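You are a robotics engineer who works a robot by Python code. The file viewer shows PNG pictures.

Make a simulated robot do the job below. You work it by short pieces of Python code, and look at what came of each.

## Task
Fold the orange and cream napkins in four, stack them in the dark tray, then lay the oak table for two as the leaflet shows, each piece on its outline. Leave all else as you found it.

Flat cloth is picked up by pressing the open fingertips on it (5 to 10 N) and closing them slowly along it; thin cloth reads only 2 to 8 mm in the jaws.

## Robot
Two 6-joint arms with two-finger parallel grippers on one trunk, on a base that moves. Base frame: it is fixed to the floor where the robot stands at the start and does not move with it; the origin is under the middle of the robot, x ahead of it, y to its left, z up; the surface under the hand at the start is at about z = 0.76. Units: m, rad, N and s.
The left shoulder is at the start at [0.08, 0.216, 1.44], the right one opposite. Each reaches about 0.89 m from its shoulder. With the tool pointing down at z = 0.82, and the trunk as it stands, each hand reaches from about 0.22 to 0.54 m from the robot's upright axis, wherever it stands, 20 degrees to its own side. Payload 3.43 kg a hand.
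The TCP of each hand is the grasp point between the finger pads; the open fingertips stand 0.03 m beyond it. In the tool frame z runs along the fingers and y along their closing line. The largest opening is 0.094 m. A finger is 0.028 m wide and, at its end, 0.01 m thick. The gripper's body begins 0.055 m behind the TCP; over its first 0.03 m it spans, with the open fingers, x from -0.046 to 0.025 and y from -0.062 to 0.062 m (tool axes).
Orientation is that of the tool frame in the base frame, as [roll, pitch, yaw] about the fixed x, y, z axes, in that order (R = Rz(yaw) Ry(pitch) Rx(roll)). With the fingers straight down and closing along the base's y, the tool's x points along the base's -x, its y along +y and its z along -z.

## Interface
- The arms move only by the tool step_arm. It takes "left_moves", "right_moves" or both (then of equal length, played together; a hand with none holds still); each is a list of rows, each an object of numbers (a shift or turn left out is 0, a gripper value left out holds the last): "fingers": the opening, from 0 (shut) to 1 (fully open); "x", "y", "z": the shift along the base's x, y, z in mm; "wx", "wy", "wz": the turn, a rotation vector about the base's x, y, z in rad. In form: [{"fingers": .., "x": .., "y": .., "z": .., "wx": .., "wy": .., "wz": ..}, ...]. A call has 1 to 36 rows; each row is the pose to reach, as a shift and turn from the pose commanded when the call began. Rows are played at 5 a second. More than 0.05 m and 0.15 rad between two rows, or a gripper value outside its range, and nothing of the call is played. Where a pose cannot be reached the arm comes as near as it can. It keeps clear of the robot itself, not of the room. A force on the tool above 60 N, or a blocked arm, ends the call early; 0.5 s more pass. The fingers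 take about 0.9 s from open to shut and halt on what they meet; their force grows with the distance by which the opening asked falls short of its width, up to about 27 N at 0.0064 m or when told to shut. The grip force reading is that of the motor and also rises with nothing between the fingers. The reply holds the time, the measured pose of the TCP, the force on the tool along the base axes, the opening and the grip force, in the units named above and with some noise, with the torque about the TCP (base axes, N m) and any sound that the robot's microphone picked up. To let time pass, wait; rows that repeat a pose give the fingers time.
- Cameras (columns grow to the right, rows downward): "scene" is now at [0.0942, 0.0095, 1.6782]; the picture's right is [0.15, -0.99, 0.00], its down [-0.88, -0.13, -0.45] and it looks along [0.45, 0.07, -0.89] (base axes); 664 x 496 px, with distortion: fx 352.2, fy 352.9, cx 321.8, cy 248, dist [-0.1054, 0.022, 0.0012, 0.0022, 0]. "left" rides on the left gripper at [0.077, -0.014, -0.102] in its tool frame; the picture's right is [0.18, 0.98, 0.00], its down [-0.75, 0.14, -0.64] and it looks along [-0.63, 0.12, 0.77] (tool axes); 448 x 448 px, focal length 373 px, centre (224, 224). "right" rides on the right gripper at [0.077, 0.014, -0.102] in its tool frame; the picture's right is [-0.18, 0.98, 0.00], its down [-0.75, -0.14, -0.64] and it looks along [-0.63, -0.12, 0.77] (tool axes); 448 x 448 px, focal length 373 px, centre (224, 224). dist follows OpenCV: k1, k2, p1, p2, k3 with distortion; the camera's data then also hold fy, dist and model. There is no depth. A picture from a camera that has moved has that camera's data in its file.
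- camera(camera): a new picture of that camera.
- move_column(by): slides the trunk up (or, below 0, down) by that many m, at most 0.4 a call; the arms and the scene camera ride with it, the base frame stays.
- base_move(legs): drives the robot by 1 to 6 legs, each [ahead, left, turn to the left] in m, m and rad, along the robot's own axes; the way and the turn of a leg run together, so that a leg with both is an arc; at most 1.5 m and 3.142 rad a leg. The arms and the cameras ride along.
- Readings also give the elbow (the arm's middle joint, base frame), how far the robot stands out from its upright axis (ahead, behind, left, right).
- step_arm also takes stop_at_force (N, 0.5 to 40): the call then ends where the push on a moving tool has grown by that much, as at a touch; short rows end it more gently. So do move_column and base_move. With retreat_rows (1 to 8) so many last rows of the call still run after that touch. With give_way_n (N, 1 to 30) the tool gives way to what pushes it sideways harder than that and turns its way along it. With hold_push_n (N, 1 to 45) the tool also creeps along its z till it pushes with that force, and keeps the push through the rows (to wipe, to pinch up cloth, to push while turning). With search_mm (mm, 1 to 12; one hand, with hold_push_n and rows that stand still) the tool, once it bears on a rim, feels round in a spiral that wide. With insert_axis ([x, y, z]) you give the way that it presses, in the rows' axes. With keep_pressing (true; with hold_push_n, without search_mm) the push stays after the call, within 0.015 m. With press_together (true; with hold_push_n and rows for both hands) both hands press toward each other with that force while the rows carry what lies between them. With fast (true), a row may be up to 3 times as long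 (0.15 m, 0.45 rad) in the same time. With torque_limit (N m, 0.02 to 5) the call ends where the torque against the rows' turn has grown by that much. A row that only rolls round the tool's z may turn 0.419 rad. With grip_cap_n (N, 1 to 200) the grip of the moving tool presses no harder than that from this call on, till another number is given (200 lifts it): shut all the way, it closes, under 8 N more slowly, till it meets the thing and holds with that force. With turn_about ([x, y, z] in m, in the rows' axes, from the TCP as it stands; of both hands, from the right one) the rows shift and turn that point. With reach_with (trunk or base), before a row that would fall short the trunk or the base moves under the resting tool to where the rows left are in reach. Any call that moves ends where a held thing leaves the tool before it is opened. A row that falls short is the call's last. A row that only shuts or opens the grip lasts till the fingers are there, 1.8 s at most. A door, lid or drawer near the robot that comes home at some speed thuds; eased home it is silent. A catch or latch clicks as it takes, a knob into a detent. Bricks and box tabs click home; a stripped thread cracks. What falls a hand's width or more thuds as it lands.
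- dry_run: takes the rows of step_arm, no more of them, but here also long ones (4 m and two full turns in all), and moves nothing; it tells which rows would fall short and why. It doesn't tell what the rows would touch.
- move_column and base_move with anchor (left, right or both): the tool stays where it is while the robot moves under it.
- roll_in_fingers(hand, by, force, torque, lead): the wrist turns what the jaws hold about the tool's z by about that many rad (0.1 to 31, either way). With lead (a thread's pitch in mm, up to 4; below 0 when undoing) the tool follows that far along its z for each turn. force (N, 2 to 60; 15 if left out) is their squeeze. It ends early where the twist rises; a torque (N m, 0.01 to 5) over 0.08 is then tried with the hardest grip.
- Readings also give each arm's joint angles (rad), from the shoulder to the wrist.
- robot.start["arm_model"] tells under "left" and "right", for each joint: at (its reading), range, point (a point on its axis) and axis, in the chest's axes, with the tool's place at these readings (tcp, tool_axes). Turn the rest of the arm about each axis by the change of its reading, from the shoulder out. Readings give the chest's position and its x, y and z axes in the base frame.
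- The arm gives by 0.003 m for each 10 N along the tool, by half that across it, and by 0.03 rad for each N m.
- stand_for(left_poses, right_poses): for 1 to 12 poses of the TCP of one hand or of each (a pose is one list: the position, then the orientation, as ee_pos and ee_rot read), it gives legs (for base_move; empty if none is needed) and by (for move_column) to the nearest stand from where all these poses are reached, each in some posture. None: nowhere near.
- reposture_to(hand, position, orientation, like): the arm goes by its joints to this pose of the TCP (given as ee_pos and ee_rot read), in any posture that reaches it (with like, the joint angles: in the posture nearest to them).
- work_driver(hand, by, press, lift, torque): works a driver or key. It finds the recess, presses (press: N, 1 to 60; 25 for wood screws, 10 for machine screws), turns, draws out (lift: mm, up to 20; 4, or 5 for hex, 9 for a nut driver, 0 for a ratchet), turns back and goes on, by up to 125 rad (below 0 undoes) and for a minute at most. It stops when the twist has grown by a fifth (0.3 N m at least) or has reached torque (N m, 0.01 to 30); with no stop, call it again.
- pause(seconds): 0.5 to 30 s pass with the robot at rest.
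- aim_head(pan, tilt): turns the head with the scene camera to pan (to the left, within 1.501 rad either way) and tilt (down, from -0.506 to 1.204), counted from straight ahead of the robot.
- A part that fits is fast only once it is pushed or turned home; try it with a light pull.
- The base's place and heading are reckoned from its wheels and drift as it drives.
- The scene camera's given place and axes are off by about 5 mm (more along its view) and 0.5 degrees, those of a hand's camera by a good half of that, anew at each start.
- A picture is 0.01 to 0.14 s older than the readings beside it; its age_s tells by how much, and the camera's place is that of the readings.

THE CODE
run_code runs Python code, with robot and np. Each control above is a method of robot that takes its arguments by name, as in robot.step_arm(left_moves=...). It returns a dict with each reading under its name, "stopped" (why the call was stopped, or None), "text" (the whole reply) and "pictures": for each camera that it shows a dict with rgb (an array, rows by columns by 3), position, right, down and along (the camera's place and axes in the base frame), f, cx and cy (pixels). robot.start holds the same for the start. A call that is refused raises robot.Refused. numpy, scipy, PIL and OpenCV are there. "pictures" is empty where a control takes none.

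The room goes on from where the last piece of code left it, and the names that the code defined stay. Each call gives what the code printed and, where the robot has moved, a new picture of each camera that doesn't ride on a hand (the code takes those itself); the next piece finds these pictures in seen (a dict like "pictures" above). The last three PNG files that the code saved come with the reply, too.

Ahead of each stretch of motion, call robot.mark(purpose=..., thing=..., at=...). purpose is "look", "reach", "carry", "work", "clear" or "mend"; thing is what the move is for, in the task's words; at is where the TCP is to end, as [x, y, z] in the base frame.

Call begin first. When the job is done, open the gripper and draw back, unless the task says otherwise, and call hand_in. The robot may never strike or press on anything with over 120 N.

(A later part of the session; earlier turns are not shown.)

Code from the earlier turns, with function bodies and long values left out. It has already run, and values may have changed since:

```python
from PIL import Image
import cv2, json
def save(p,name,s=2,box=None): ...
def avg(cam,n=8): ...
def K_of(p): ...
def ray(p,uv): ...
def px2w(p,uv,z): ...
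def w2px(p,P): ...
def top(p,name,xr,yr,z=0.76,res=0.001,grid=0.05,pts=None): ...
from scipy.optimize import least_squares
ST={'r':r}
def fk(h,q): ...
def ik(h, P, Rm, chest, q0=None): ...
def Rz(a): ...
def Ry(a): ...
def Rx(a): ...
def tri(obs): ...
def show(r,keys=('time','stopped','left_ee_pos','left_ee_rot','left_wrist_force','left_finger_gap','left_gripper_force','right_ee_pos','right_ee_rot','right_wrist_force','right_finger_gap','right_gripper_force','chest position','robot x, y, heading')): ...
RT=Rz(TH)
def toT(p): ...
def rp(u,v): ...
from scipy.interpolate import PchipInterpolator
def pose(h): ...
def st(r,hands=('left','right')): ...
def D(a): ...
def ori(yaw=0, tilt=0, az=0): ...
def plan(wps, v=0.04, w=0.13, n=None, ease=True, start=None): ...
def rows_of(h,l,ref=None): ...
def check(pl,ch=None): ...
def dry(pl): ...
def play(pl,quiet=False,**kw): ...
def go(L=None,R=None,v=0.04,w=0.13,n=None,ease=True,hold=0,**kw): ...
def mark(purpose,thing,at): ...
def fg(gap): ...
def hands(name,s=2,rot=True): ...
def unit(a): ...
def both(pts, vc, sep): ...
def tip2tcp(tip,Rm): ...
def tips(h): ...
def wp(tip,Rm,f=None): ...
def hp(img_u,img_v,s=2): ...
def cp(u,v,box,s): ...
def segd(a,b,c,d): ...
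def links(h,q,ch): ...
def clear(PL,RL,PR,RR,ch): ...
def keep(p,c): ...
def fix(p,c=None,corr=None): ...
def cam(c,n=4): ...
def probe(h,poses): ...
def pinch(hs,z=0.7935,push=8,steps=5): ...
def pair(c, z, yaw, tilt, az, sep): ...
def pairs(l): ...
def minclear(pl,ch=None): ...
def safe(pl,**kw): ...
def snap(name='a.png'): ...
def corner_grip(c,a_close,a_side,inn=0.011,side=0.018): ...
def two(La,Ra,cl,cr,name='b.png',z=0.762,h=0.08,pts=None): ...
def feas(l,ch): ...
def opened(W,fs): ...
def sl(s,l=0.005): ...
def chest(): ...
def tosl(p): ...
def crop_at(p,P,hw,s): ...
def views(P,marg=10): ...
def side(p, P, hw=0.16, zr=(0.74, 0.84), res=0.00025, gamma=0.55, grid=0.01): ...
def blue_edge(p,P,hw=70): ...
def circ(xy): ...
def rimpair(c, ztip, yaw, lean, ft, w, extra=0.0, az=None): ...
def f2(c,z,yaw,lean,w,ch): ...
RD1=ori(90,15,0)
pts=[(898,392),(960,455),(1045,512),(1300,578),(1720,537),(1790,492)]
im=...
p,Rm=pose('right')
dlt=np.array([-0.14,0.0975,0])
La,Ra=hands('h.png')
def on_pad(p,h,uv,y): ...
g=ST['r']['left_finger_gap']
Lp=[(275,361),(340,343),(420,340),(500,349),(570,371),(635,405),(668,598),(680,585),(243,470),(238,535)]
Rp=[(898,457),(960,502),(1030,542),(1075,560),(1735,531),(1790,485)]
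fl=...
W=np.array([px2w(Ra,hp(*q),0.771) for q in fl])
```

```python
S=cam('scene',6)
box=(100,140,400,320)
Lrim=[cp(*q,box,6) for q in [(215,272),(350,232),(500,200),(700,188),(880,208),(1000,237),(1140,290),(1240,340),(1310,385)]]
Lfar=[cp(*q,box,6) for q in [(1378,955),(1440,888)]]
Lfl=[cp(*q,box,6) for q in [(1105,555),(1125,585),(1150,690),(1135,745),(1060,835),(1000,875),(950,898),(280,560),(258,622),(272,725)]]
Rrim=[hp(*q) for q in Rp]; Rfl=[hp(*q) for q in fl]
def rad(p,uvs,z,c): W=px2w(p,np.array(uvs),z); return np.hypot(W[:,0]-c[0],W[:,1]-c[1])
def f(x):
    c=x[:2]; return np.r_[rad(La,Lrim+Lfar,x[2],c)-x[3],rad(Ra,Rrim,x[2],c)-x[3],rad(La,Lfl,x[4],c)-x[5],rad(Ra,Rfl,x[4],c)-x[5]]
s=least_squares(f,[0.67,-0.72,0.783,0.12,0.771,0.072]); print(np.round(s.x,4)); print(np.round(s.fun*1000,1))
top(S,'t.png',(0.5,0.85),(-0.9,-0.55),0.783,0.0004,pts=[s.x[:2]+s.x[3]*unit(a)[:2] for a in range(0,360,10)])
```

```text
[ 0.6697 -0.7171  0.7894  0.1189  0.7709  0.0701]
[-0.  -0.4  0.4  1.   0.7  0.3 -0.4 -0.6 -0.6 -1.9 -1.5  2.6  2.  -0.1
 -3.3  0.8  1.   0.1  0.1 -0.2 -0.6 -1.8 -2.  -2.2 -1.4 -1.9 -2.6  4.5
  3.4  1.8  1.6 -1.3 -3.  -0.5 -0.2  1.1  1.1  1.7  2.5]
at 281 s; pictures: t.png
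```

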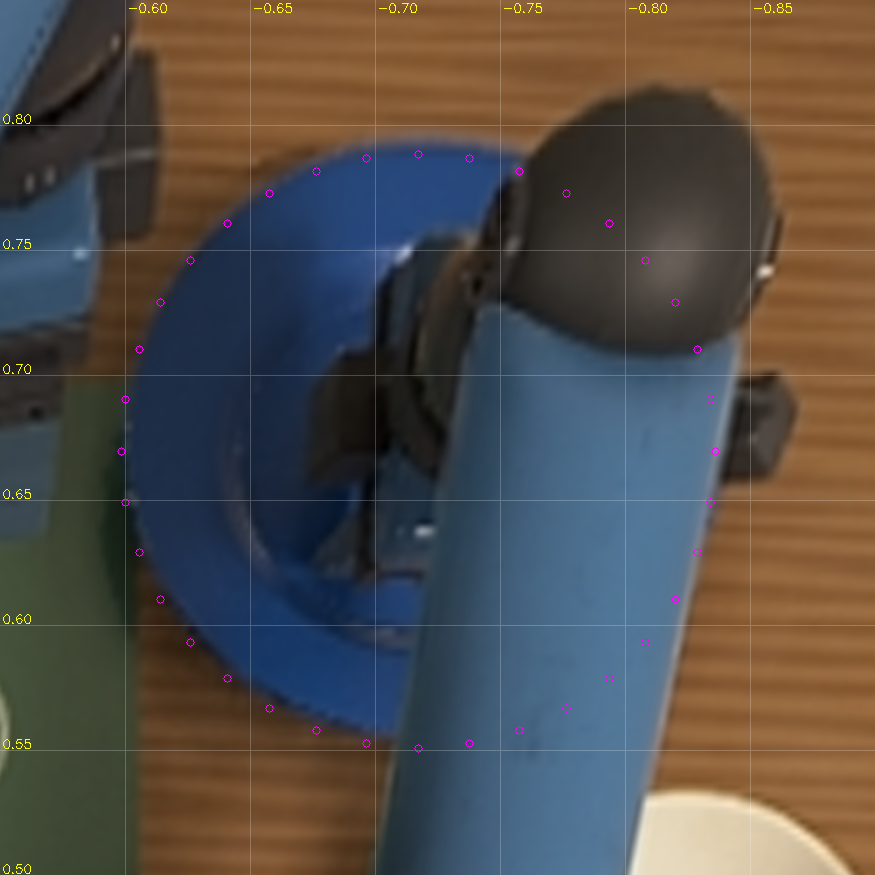

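```python
print('tray corner',np.round(px2w(La,hp(752,283),0.794),3),'mat corner',np.round(px2w(La,hp(614,350),0.76),3))
PC=np.array([0.670,-0.718]); PR=0.119; WG=0.076; YW=10
mark('reach','blue plates',(0.67,-0.718,0.80))
A=rimpair(PC,0.822,YW,-12,0,WG,extra=0.020); B=rimpair(PC,0.785,YW,-12,0,WG,extra=0.012); C=rimpair(PC,0.770,YW,-12,0,WG,extra=0.005)
pL,RL=pose('left')
t0=tips('right')
pl=plan({'left':[(pL+np.array([0.001,-0.004,-0.004]),RL,None),A[0],B[0],C[0]],
         'right':[wp(t0+np.array([0.008,-0.02,0.035]),ori(92,11,0),fg(0.035)),A[1],B[1],C[1]]},v=0.022)
check(pl); minclear(pl)
r=safe(pl)
La,Ra=hands('h.png')
```

```text
tray corner [ 0.726 -0.548  0.794] mat corner [ 0.714 -0.609  0.76 ]
check left rows 13 worst 0.0000 bad [] min elbow z 1.02 max joint step 0.11 q_end [-0.6, 0.66, 0.0, 0.89, 0.15, -1.4, -0.8]
check right rows 13 worst 0.0000 bad [] min elbow z 0.96 max joint step 0.14 q_end [0.43, 0.76, 0.0, 0.71, 0.17, -1.59, -2.19]
clear [0.175, 0.181, 0.193, 0.214, 0.24, 0.268, 0.286, 0.301, 0.31, 0.313, 0.31, 0.304, 0.299]
t=284.9 stopped=None chest=[0.09, -0.431, 1.306, -0.006]
  L p=[0.6467, -0.5816, 0.7991] z=[0.035, -0.204, -0.978] y=[0.984, 0.176, -0.002] F=[-1.1, -0.0, 2.5] M=[0.02, -0.12, 0.05] gap=0.0755 grip=0.0 elbowz=1.04
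  R p=[0.6899, -0.8526, 0.7928] z=[-0.046, 0.202, -0.978] y=[-0.985, -0.173, 0.01] F=[-0.1, -2.3, 5.6] M=[0.17, 0.01, 0.07] gap=0.0758 grip=0.1 elbowz=1.07
at 285 s; pictures: scene, h.png
```

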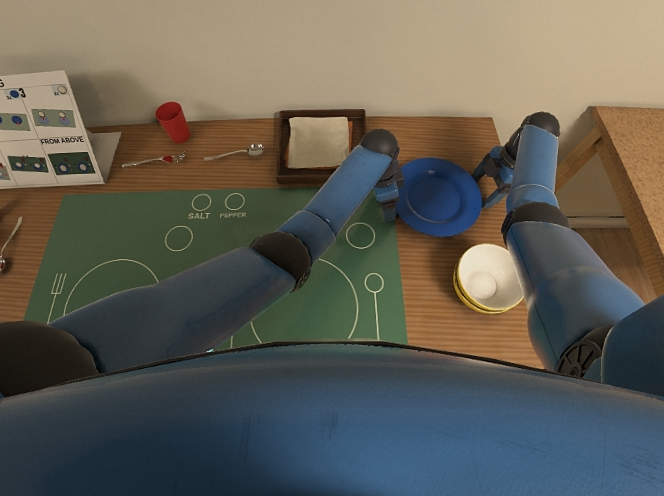

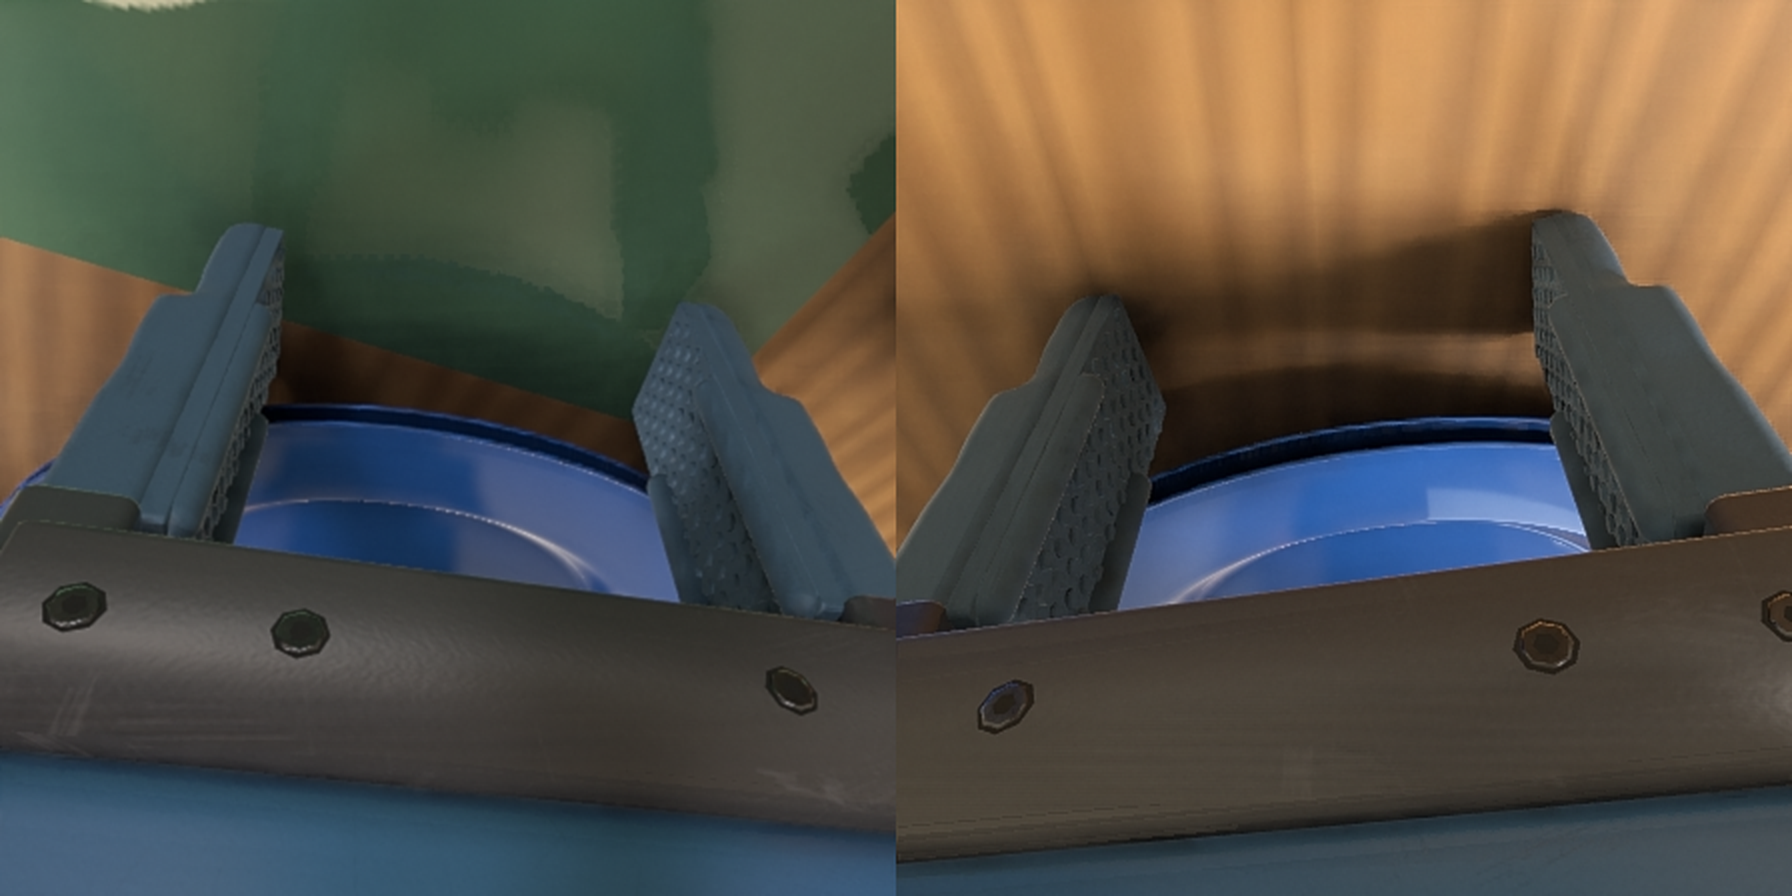

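```python
Image.fromarray(np.vstack([cv2.resize(((q['rgb'][190:300,110:360]/255.)**0.6*255).astype(np.uint8),None,fx=7,fy=7,interpolation=cv2.INTER_CUBIC) for q in (La,Ra)])).save('c8.png')
S=cam('scene',6)
e=blue_edge(S,(0.67,-0.718,0.775)); W=px2w(S,e,0.789); d=np.hypot(W[:,0]-0.67,W[:,1]+0.718); print(circ(W[(d<0.13)&(d>0.11),:2]))
```

```text
(array([ 0.66790511, -0.71728912,  0.11577124]), np.float64(0.0011532088172255817))
at 285 s; pictures: c8.png
```

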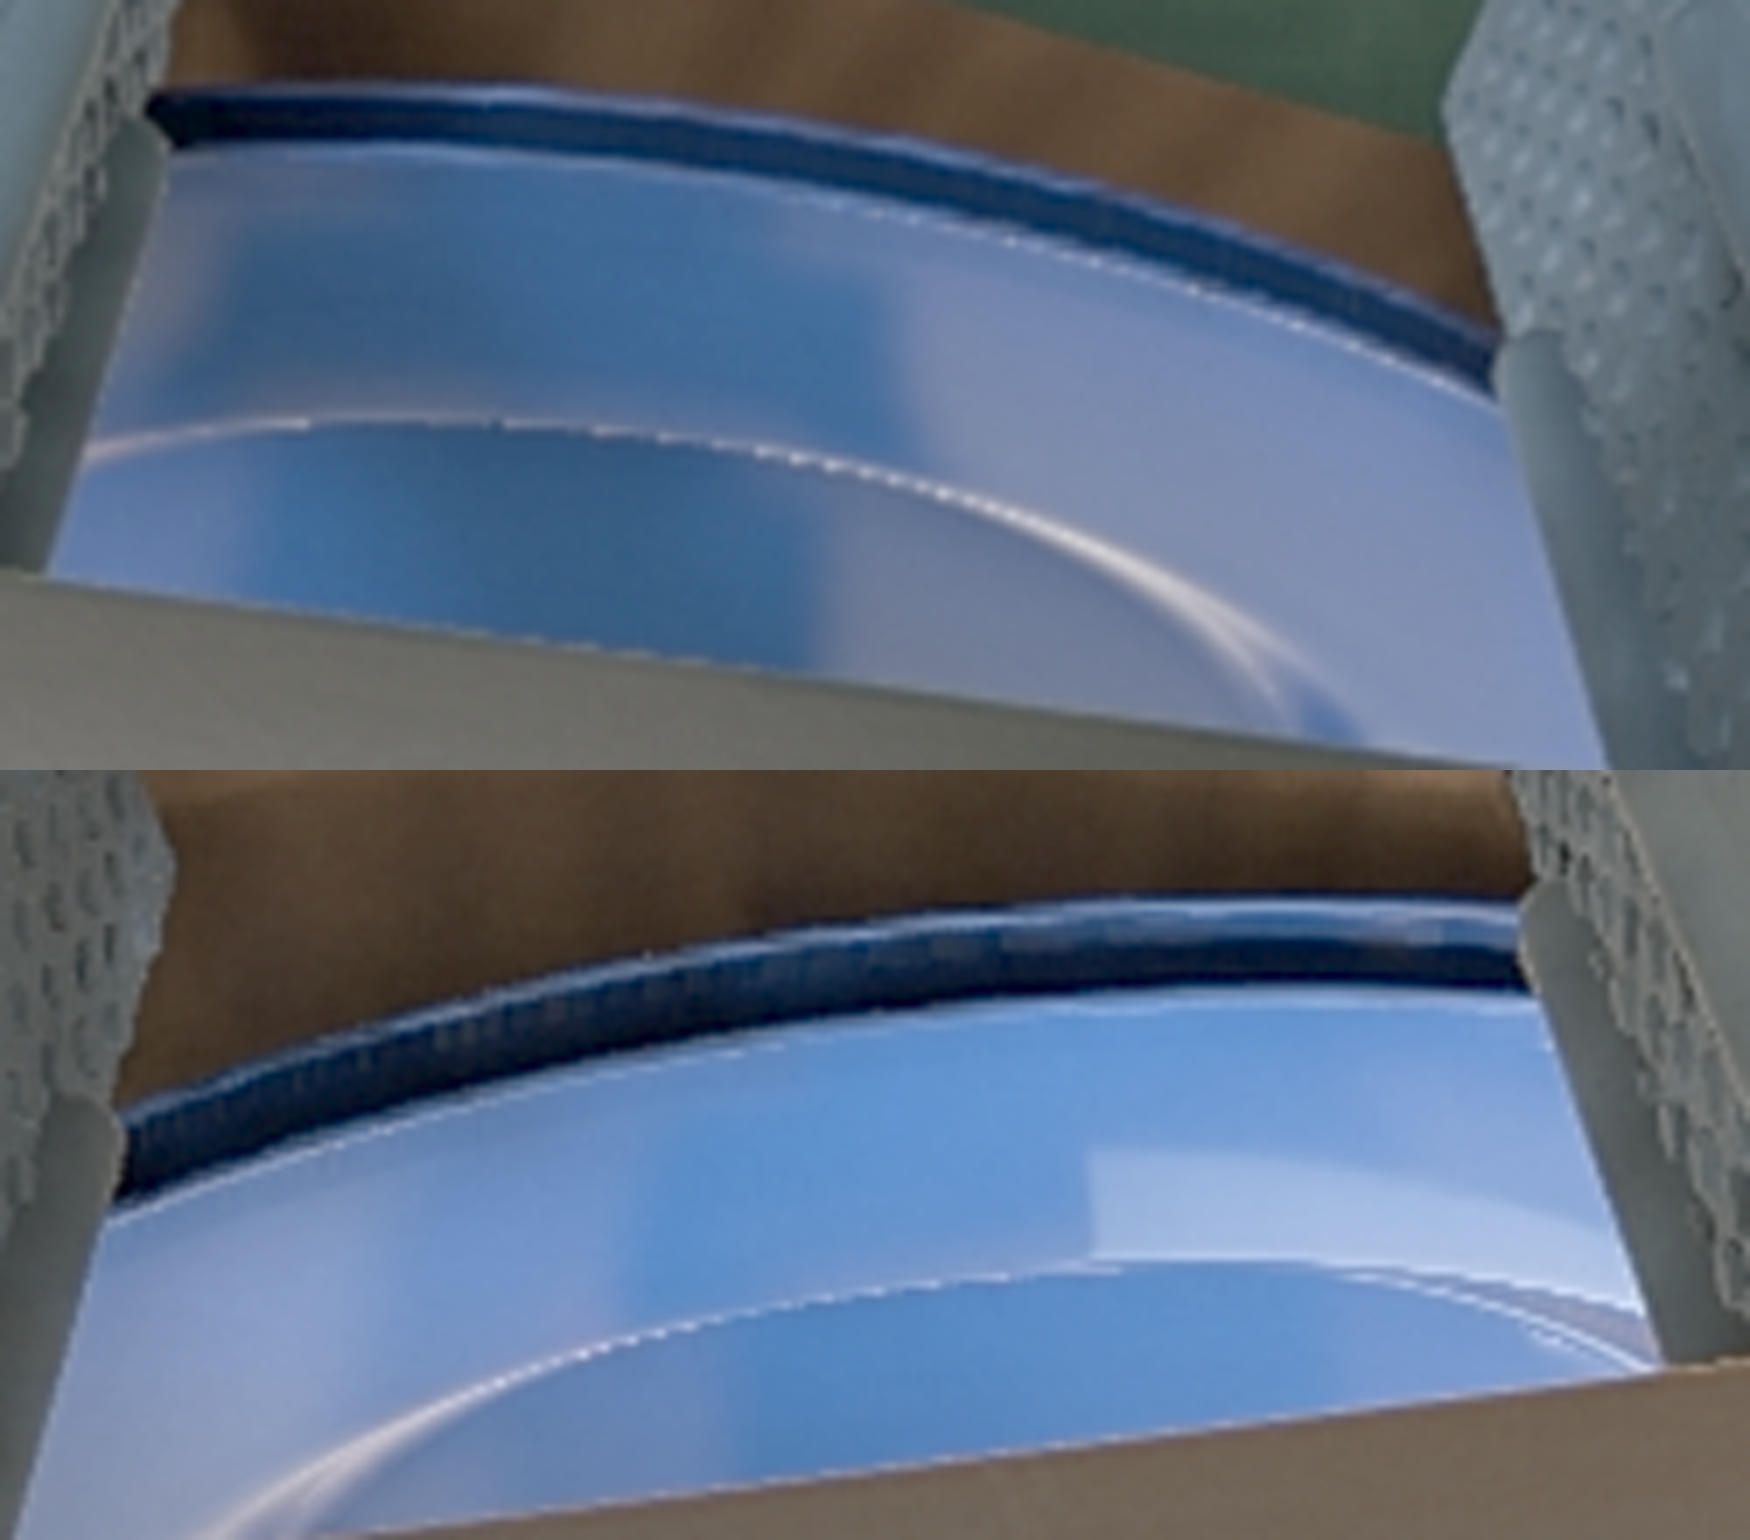

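```python
def zp(q,off=0): return (110+(q[0]+0.5)/7-0.5,190+(q[1]-off+0.5)/7-0.5)
Lt=[zp(q) for q in [(170,152),(400,143),(650,167),(900,215),(1100,262),(1300,325),(1490,400)]]
Rt=[zp(q,770) for q in [(110,1220),(350,1130),(600,1065),(850,1015),(1100,992),(1350,986),(1530,996)]]
Lb=[zp(q) for q in [(200,90),(400,85),(650,103),(900,145),(1100,192),(1300,258),(1480,332)]]
Rb=[zp(q,770) for q in [(140,1110),(350,1035),(600,970),(850,925),(1100,902),(1350,900),(1500,910)]]
for R_ in (0.116,0.118,0.120):
  for nm,a,b in (('top',Lt,Rt),('low',Lb,Rb)):
    s=least_squares(lambda x: np.r_[rad(La,a,x[2],x[:2]),rad(Ra,b,x[2],x[:2])]-R_,[0.67,-0.72,0.785]); print(R_,nm,np.round(s.x,4),np.round(np.abs(s.fun).max()*1000,1))
for h in ('left','right'):
    P,Rm=pose(h); g=ST['r'][h+'_finger_gap']
    for sy in (-1,1):
        c=P+Rm@np.array([-0.014,sy*g/2,0.018]); print(h,sy,np.round(c,4),'r',round(np.hypot(*(c[:2]-PC)),4))
```

```text
0.116 top [ 0.6668 -0.7174  0.7859] 0.8
0.116 low [ 0.6686 -0.7182  0.7799] 0.5
0.118 top [ 0.6664 -0.7176  0.7877] 0.5
0.118 low [ 0.6682 -0.7183  0.7817] 0.3
0.12 top [ 0.6659 -0.7177  0.7894] 0.5
0.12 low [ 0.6678 -0.7184  0.7836] 0.3
left -1 [ 0.6126 -0.6054  0.7844] r 0.1264
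left 1 [ 0.6869 -0.5921  0.7843] r 0.1271
right -1 [ 0.724  -0.829   0.7777] r 0.1234
right 1 [ 0.6494 -0.8421  0.7785] r 0.1258
at 285 s; pictures: none, as the robot has not moved
```

```python
PC=np.array([0.668,-0.718]); PR=0.1175
mark('reach','blue plates',(0.668,-0.718,0.797))
C=rimpair(PC,0.768,YW,-12,0,WG,extra=-0.001)
pl=plan({'left':[C[0]],'right':[(C[1][0]+np.array([0,0,0.001]),C[1][1],C[1][2])]},v=0.005,ease=False)
r=play(pl)
still=[{'x':0.0}]*8
r=robot.step_arm(left_moves=still,right_moves=still,hold_push_n=16,press_together=True); st(r)
print(tips('left'),tips('right'),np.linalg.norm(tips('left')-tips('right')))
La,Ra=hands('h.png')
```

```text
t=285.8 stopped=None chest=[0.091, -0.432, 1.306, -0.006]
  L p=[0.6468, -0.5895, 0.7965] z=[0.031, -0.202, -0.979] y=[0.985, 0.175, -0.005] F=[-2.2, 3.4, 2.5] M=[-0.09, -0.11, 0.0] gap=0.0755 grip=0.5 elbowz=1.05
  R p=[0.6908, -0.8454, 0.7942] z=[-0.045, 0.207, -0.977] y=[-0.985, -0.173, 0.008] F=[2.0, -4.0, -4.5] M=[0.25, 0.07, 0.06] gap=0.0763 grip=0.4 elbowz=1.06
t=287.5 stopped=None chest=[0.091, -0.431, 1.306, -0.006]
  L p=[0.6468, -0.5897, 0.796] z=[0.034, -0.195, -0.98] y=[0.985, 0.172, 0.0] F=[-4.7, 15.8, 4.2] M=[0.09, -0.19, -0.01] gap=0.0755 grip=0.4 elbowz=1.05
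  R p=[0.6904, -0.8449, 0.7961] z=[-0.043, 0.196, -0.98] y=[-0.985, -0.173, 0.008] F=[3.4, -14.0, -4.7] M=[-0.04, 0.09, 0.06] gap=0.0763 grip=0.3 elbowz=1.06
[ 0.6478743  -0.59558845  0.76659206] [ 0.68908603 -0.83905011  0.76671107] 0.2469250940178256
at 288 s; pictures: scene, h.png
```

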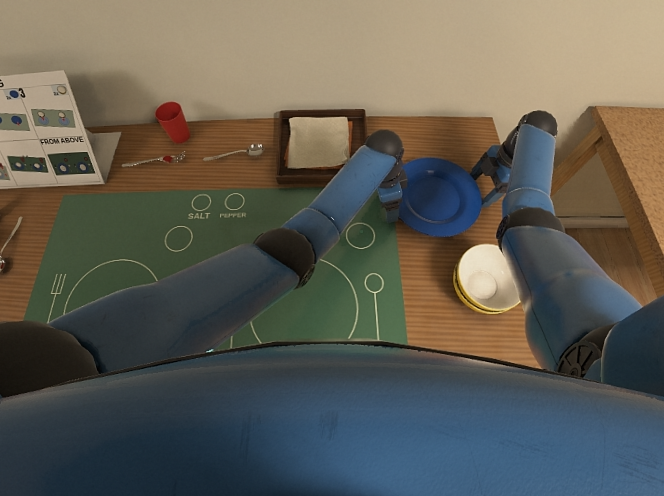

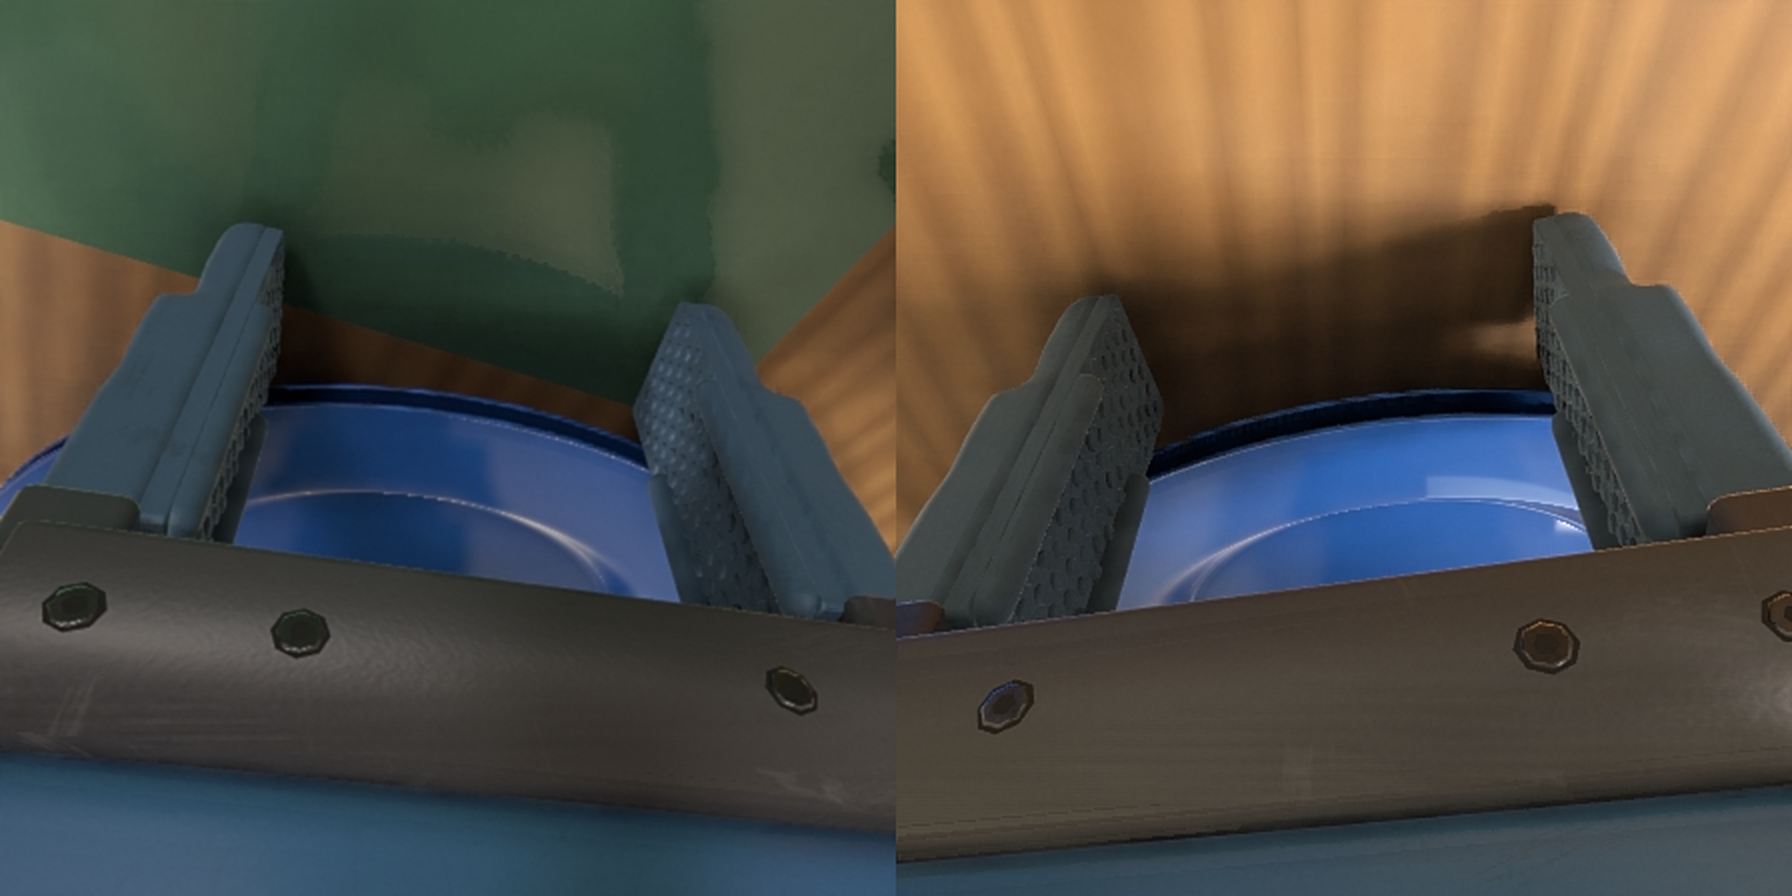

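```python
def ease(N):
    x=np.arange(1,N+1)/N
    if N<4: return x
    a=min(0.3,1.5/N); return np.where(x<a,x*x/(2*a),np.where(x>1-a,1-a-(1-x)**2/(2*a),x-a/2))/(1-a)
def mid(): return (tips('left')+tips('right'))/2
def carry2(wps,v=0.015,force=16,n=None,pre=0,**kw):
    # wps: [(du,dv,dz,dyaw_deg),...] shifts of the plate's middle from where it is
    Q=np.array([(0,0,0,0)]+list(wps),float); d=np.maximum(np.linalg.norm(np.diff(Q[:,:3],axis=0),axis=1),np.abs(np.diff(Q[:,3]))*0.004)
    T=np.r_[0,np.cumsum(d)]; N=n or int(np.ceil(T[-1]/v))+1; t=ease(N)*T[-1]
    X=PchipInterpolator(T,Q)(t) if len(Q)>2 else np.outer(t/T[-1],Q[1])
    rows=[{'x':0.0}]*pre
    for q in X:
        b=RT@q[:3]*1000; rows.append({'x':float(b[0]),'y':float(b[1]),'z':float(b[2]),'wz':float(D(q[3]))})
    a=dict(left_moves=rows,right_moves=rows)
    if np.abs(Q[:,3]).max()>0: a['turn_about']=[float(x) for x in RT@(mid()-pose('right')[0])]
    r=robot.step_arm(hold_push_n=force,press_together=True,**a,**kw); st(r)
    print('mid',np.round(mid(),4),'sep %.4f'%np.linalg.norm(tips('left')-tips('right')),'dz %.4f'%(tips('left')-tips('right'))[2]); return r
mark('carry','blue plates',(0.388,-0.383,0.80))
r=carry2([(0,0,0.03,0)],v=0.005)
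La,Ra=hands('h.png')
```

```text
t=289.4 stopped=None chest=[0.092, -0.432, 1.306, -0.006]
  L p=[0.6471, -0.5894, 0.8214] z=[0.029, -0.187, -0.982] y=[0.985, 0.172, -0.004] F=[-4.4, 15.7, -3.6] M=[0.2, 0.15, -0.22] gap=0.0756 grip=0.5 elbowz=1.05
  R p=[0.6905, -0.8445, 0.8242] z=[-0.044, 0.195, -0.98] y=[-0.985, -0.171, 0.01] F=[5.1, -15.0, -6.6] M=[-0.18, 0.16, 0.05] gap=0.0763 grip=0.0 elbowz=1.05
mid [ 0.6686 -0.7168  0.7934] sep 0.2471 dz -0.0029
at 290 s; pictures: scene, h.png
```

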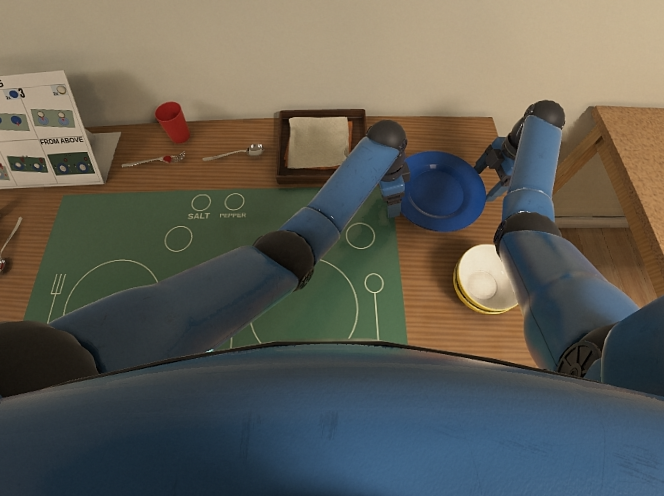

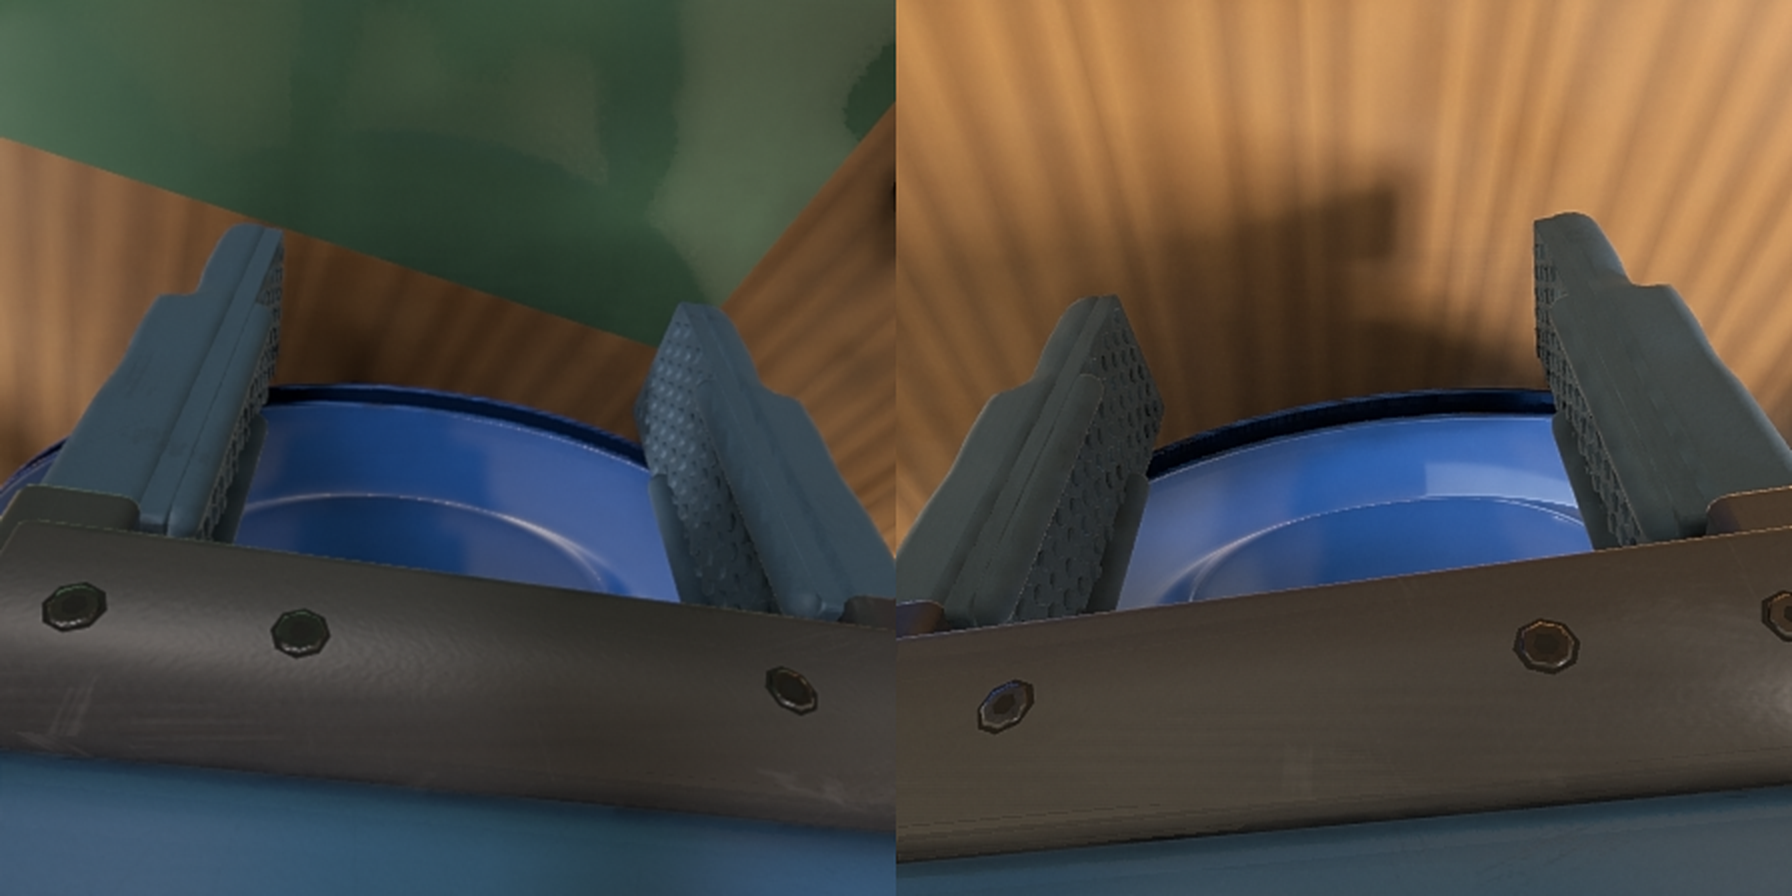

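```python
mark('carry','blue plates',(0.527,-0.487,0.823))
r=robot.base_move(legs=[[-0.142,0.230,0.006]]); st(r)
print('mid',np.round(mid(),4),'sep %.4f'%np.linalg.norm(tips('left')-tips('right')))
La,Ra=hands('h.png')
S=cam('scene',6); save(S,'s.png',2)
```

```text
t=300.4 stopped=None chest=[-0.049, -0.199, 1.306, -0.002]
  L p=[0.5066, -0.3543, 0.8218] z=[0.03, -0.186, -0.982] y=[0.984, 0.178, -0.004] F=[-3.9, 16.4, -1.9] M=[0.34, -0.19, -0.24] gap=0.0756 grip=0.2 elbowz=1.05
  R p=[0.5514, -0.6091, 0.8246] z=[-0.045, 0.195, -0.98] y=[-0.984, -0.177, 0.01] F=[4.0, -15.9, -5.1] M=[-0.22, 0.15, 0.3] gap=0.0763 grip=0.3 elbowz=1.05
mid [ 0.5288 -0.4816  0.7938] sep 0.2470
at 301 s; pictures: scene, h.png, s.png
```

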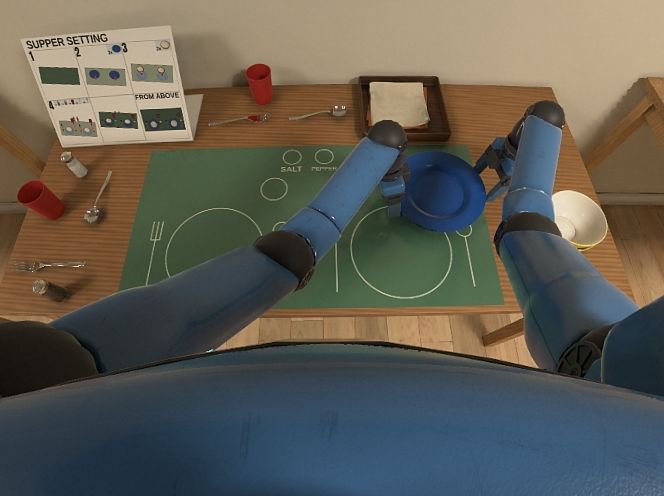

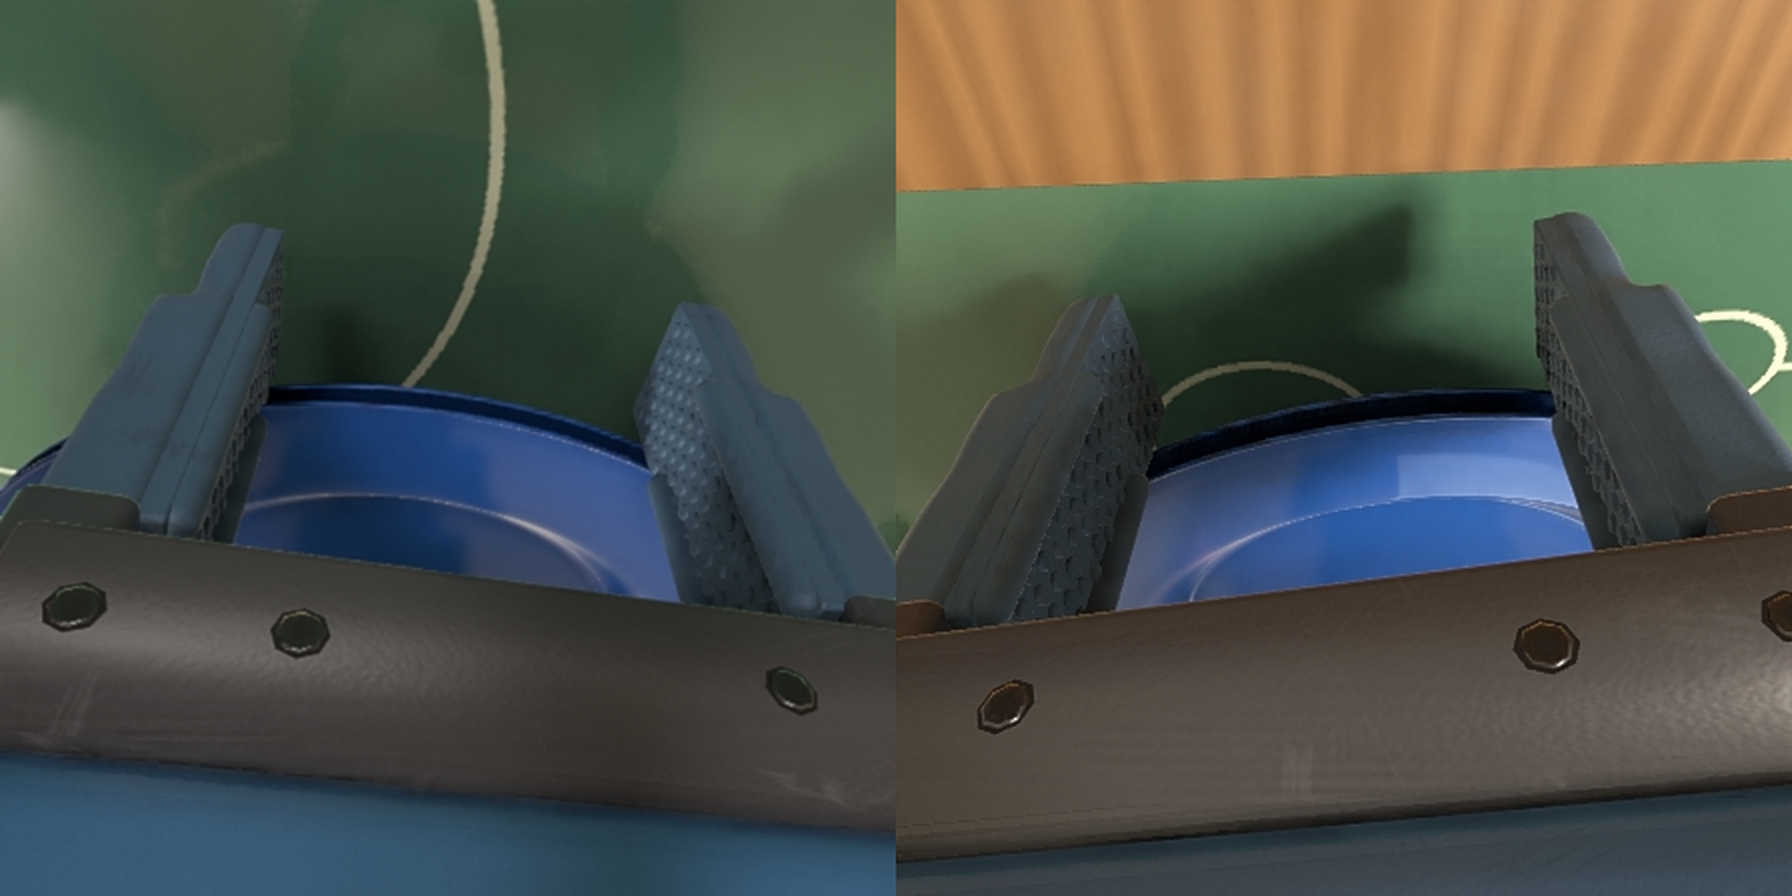

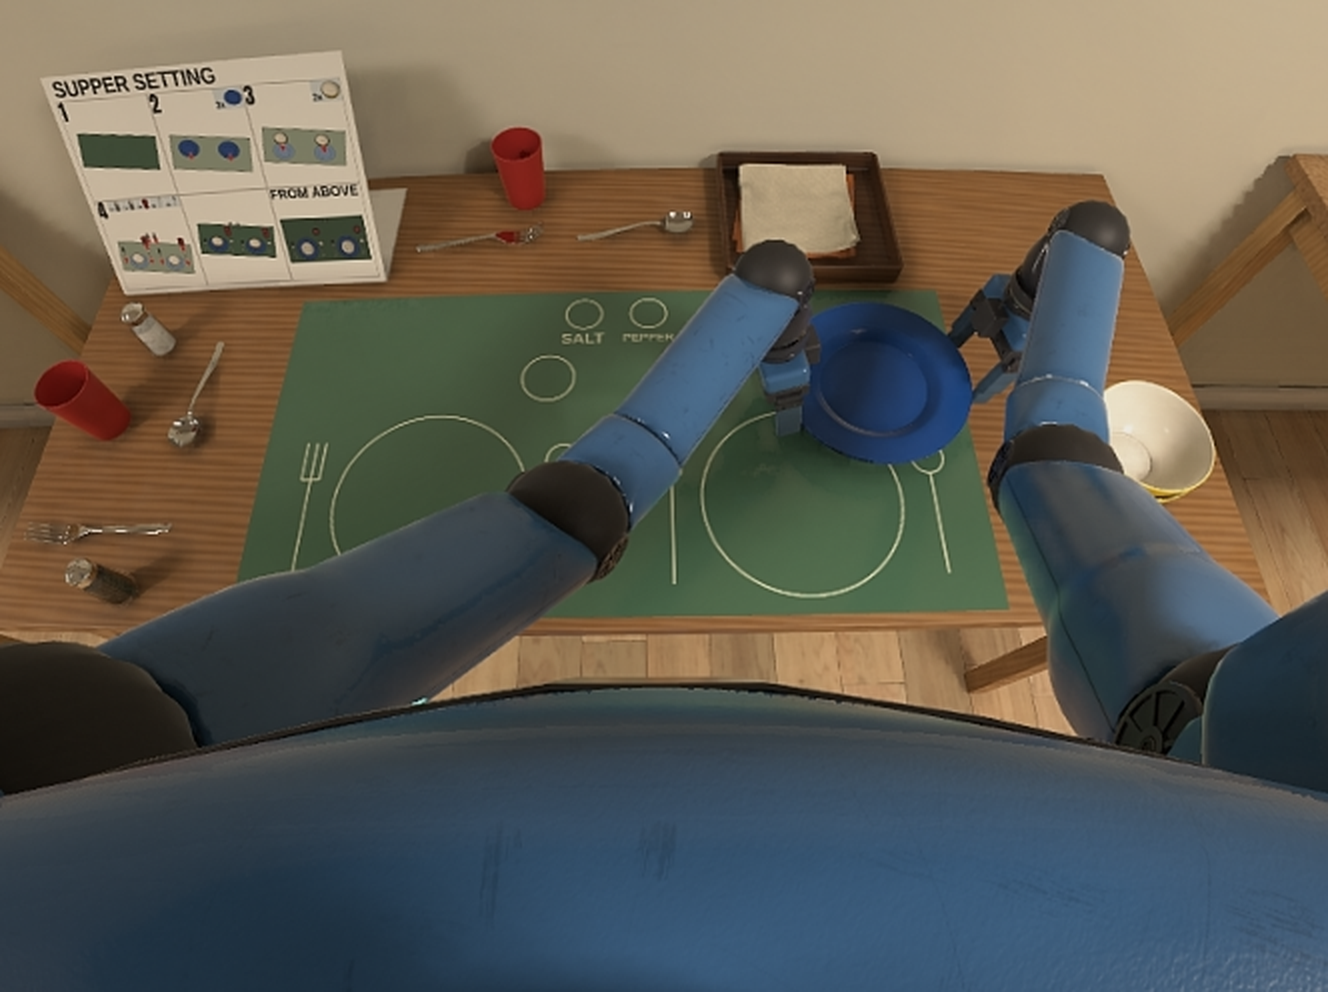

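```python
def line_pts(p,c,R,band=0.012,z=0.7605,step=3,res=0.0005):
    # bright-line points on the mat along radial scans
    out=[]; a=p['rgb'].astype(np.float32); H,Wd=a.shape[:2]
    rs=np.arange(R-band,R+band,res)
    for t in range(0,360,step):
        P=np.c_[c[0]+rs*np.cos(D(t)),c[1]+rs*np.sin(D(t)),np.full(len(rs),z)]
        if ((P-p['position'])@p['along']).min()<0.03: continue
        uv=w2px(p,P).astype(np.float32)
        if uv.min()<1 or uv[:,0].max()>Wd-2 or uv[:,1].max()>H-2: continue
        s=cv2.remap(a,uv[None,:,0],uv[None,:,1],cv2.INTER_LINEAR)[0]; g=s[:,0]
        k=g.argmax(); e=s[[0,-1]]
        if g[k]<max(g[0],g[-1])+22 or not np.all((e[:,1]>e[:,0]+5)&(e[:,1]>e[:,2]+5)) or s[k,2]>s[k,0]: continue
        w=np.clip(g-(g[k]+max(g[0],g[-1]))/2,0,None); r_=(w*rs).sum()/w.sum()
        out.append((c[0]+r_*np.cos(D(t)),c[1]+r_*np.sin(D(t))))
    return np.array(out).reshape(-1,2)
def ring(ps,c,R,band=0.012,Rfix=False):
    for it in range(2):
        P=np.vstack([line_pts(p,c,R,band) for p in ps])
        if Rfix: s=least_squares(lambda x: np.hypot(*(P-x).T)-R,c,loss='cauchy',f_scale=0.001); c=s.x
        else: s=least_squares(lambda x: np.hypot(*(P-x[:2]).T)-x[2],[*c,R],loss='cauchy',f_scale=0.001); c=s.x[:2]; R=s.x[2]
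    print('ring',np.round(c,4),'R %.4f n %d res %.4f'%(R,len(P),np.median(np.abs(s.fun)))); return np.array(c),R
OR_,_=ring([S],(0.388,-0.383),0.123,0.016); OL_,_=ring([S],(0.389,0.072),0.123,0.016)
ring([S],(0.567,-0.067),0.037,0.014); ring([S],(0.671,-0.111),0.026,0.012); ring([S],(0.671,-0.199),0.026,0.012)
P=line_pts(La,OR_,0.123); print('left cam radial',np.round(np.hypot(*(P-OR_).T),4))
e=blue_edge(S,(0.53,-0.48,0.80)); W=px2w(S,e,0.814); d=np.hypot(W[:,0]-0.529,W[:,1]+0.482); print('plate by scene',circ(W[(d<0.13)&(d>0.105),:2]))
```

```text
ring [ 0.3917 -0.3849] R 0.1228 n 92 res 0.0002
ring [0.3855 0.0722] R 0.1222 n 64 res 0.0002
ring [ 0.5663 -0.0644] R 0.0344 n 120 res 0.0002
ring [ 0.6713 -0.1083] R 0.0245 n 103 res 0.0002
ring [ 0.6729 -0.1975] R 0.0245 n 113 res 0.0002
left cam radial [0.1216 0.1217 0.1216 0.1219 0.122  0.122  0.1221 0.1221 0.1222 0.1224
 0.1222 0.1224 0.1214 0.1213 0.1213]
plate by scene (array([ 0.5300117 , -0.48125955,  0.11726734]), np.float64(0.0010047118406193642))
at 301 s; pictures: none, as the robot has not moved
```

```python
OR_=np.array([0.3912,-0.385])
print(f2(OR_,0.775,10,-12,WG,chest())); print(f2(OR_,0.785,10,8,WG,chest()))
ch=list(chest()); ch[2]+=0.035
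for c in ((0.388,-0.25),(0.388,-0.155),(0.388,-0.05),OL_): print(c,f2(c,0.815,10,8,WG,ch))
print(f2(OL_,0.777,10,8,WG,ch))
d=OR_-mid()[:2]
mark('carry','blue plates',(OR_[0],OR_[1],0.797))
r=carry2([(d[0]*0.6,d[1]*0.6,-0.004,0),(d[0],d[1],-0.02,0)],v=0.015)
La,Ra=hands('h.png')
S=cam('scene',6); save(S,'s.png',5,(310,170,500,320))
```

```text
0.000/0.000 el(1.71,1.66) wp(-1.70,-1.94) sh(0.14,0.18) ez(0.95,0.96) cl0.29
0.000/0.000 el(1.51,1.81) wp(-1.94,-1.86) sh(0.31,0.09) ez(0.97,0.95) cl0.18
(0.388, -0.25) 0.000/0.000 el(1.80,1.80) wp(-1.97,-1.89) sh(0.09,0.09) ez(0.98,0.98) cl0.18
(0.388, -0.155) 0.000/0.000 el(1.90,1.70) wp(-1.96,-1.90) sh(0.00,0.16) ez(0.98,0.99) cl0.18
(0.388, -0.05) 0.000/0.000 el(1.93,1.50) wp(-1.92,-1.87) sh(-0.02,0.31) ez(0.98,1.01) cl0.18
[0.3855249  0.07223547] 0.000/0.000 el(1.84,1.11) wp(-1.86,-1.75) sh(0.05,0.56) ez(0.98,1.05) cl0.18
0.000/0.000 el(1.74,0.97) wp(-1.74,-1.63) sh(0.04,0.57) ez(0.98,1.06) cl0.18
t=303.7 stopped=None chest=[-0.049, -0.199, 1.306, -0.002]
  L p=[0.369, -0.2574, 0.8041] z=[0.034, -0.195, -0.98] y=[0.984, 0.179, -0.002] F=[0.3, 5.7, -3.0] M=[0.58, 0.25, 0.01] gap=0.0757 grip=0.5 elbowz=0.95
  R p=[0.4152, -0.5147, 0.8033] z=[-0.047, 0.201, -0.978] y=[-0.984, -0.178, 0.01] F=[2.6, -8.0, -4.3] M=[0.11, -0.01, 0.18] gap=0.0764 grip=0.8 elbowz=0.96
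mid [ 0.3919 -0.386   0.7743] sep 0.2493 dz 0.0007
at 304 s; pictures: scene, h.png, s.png
```

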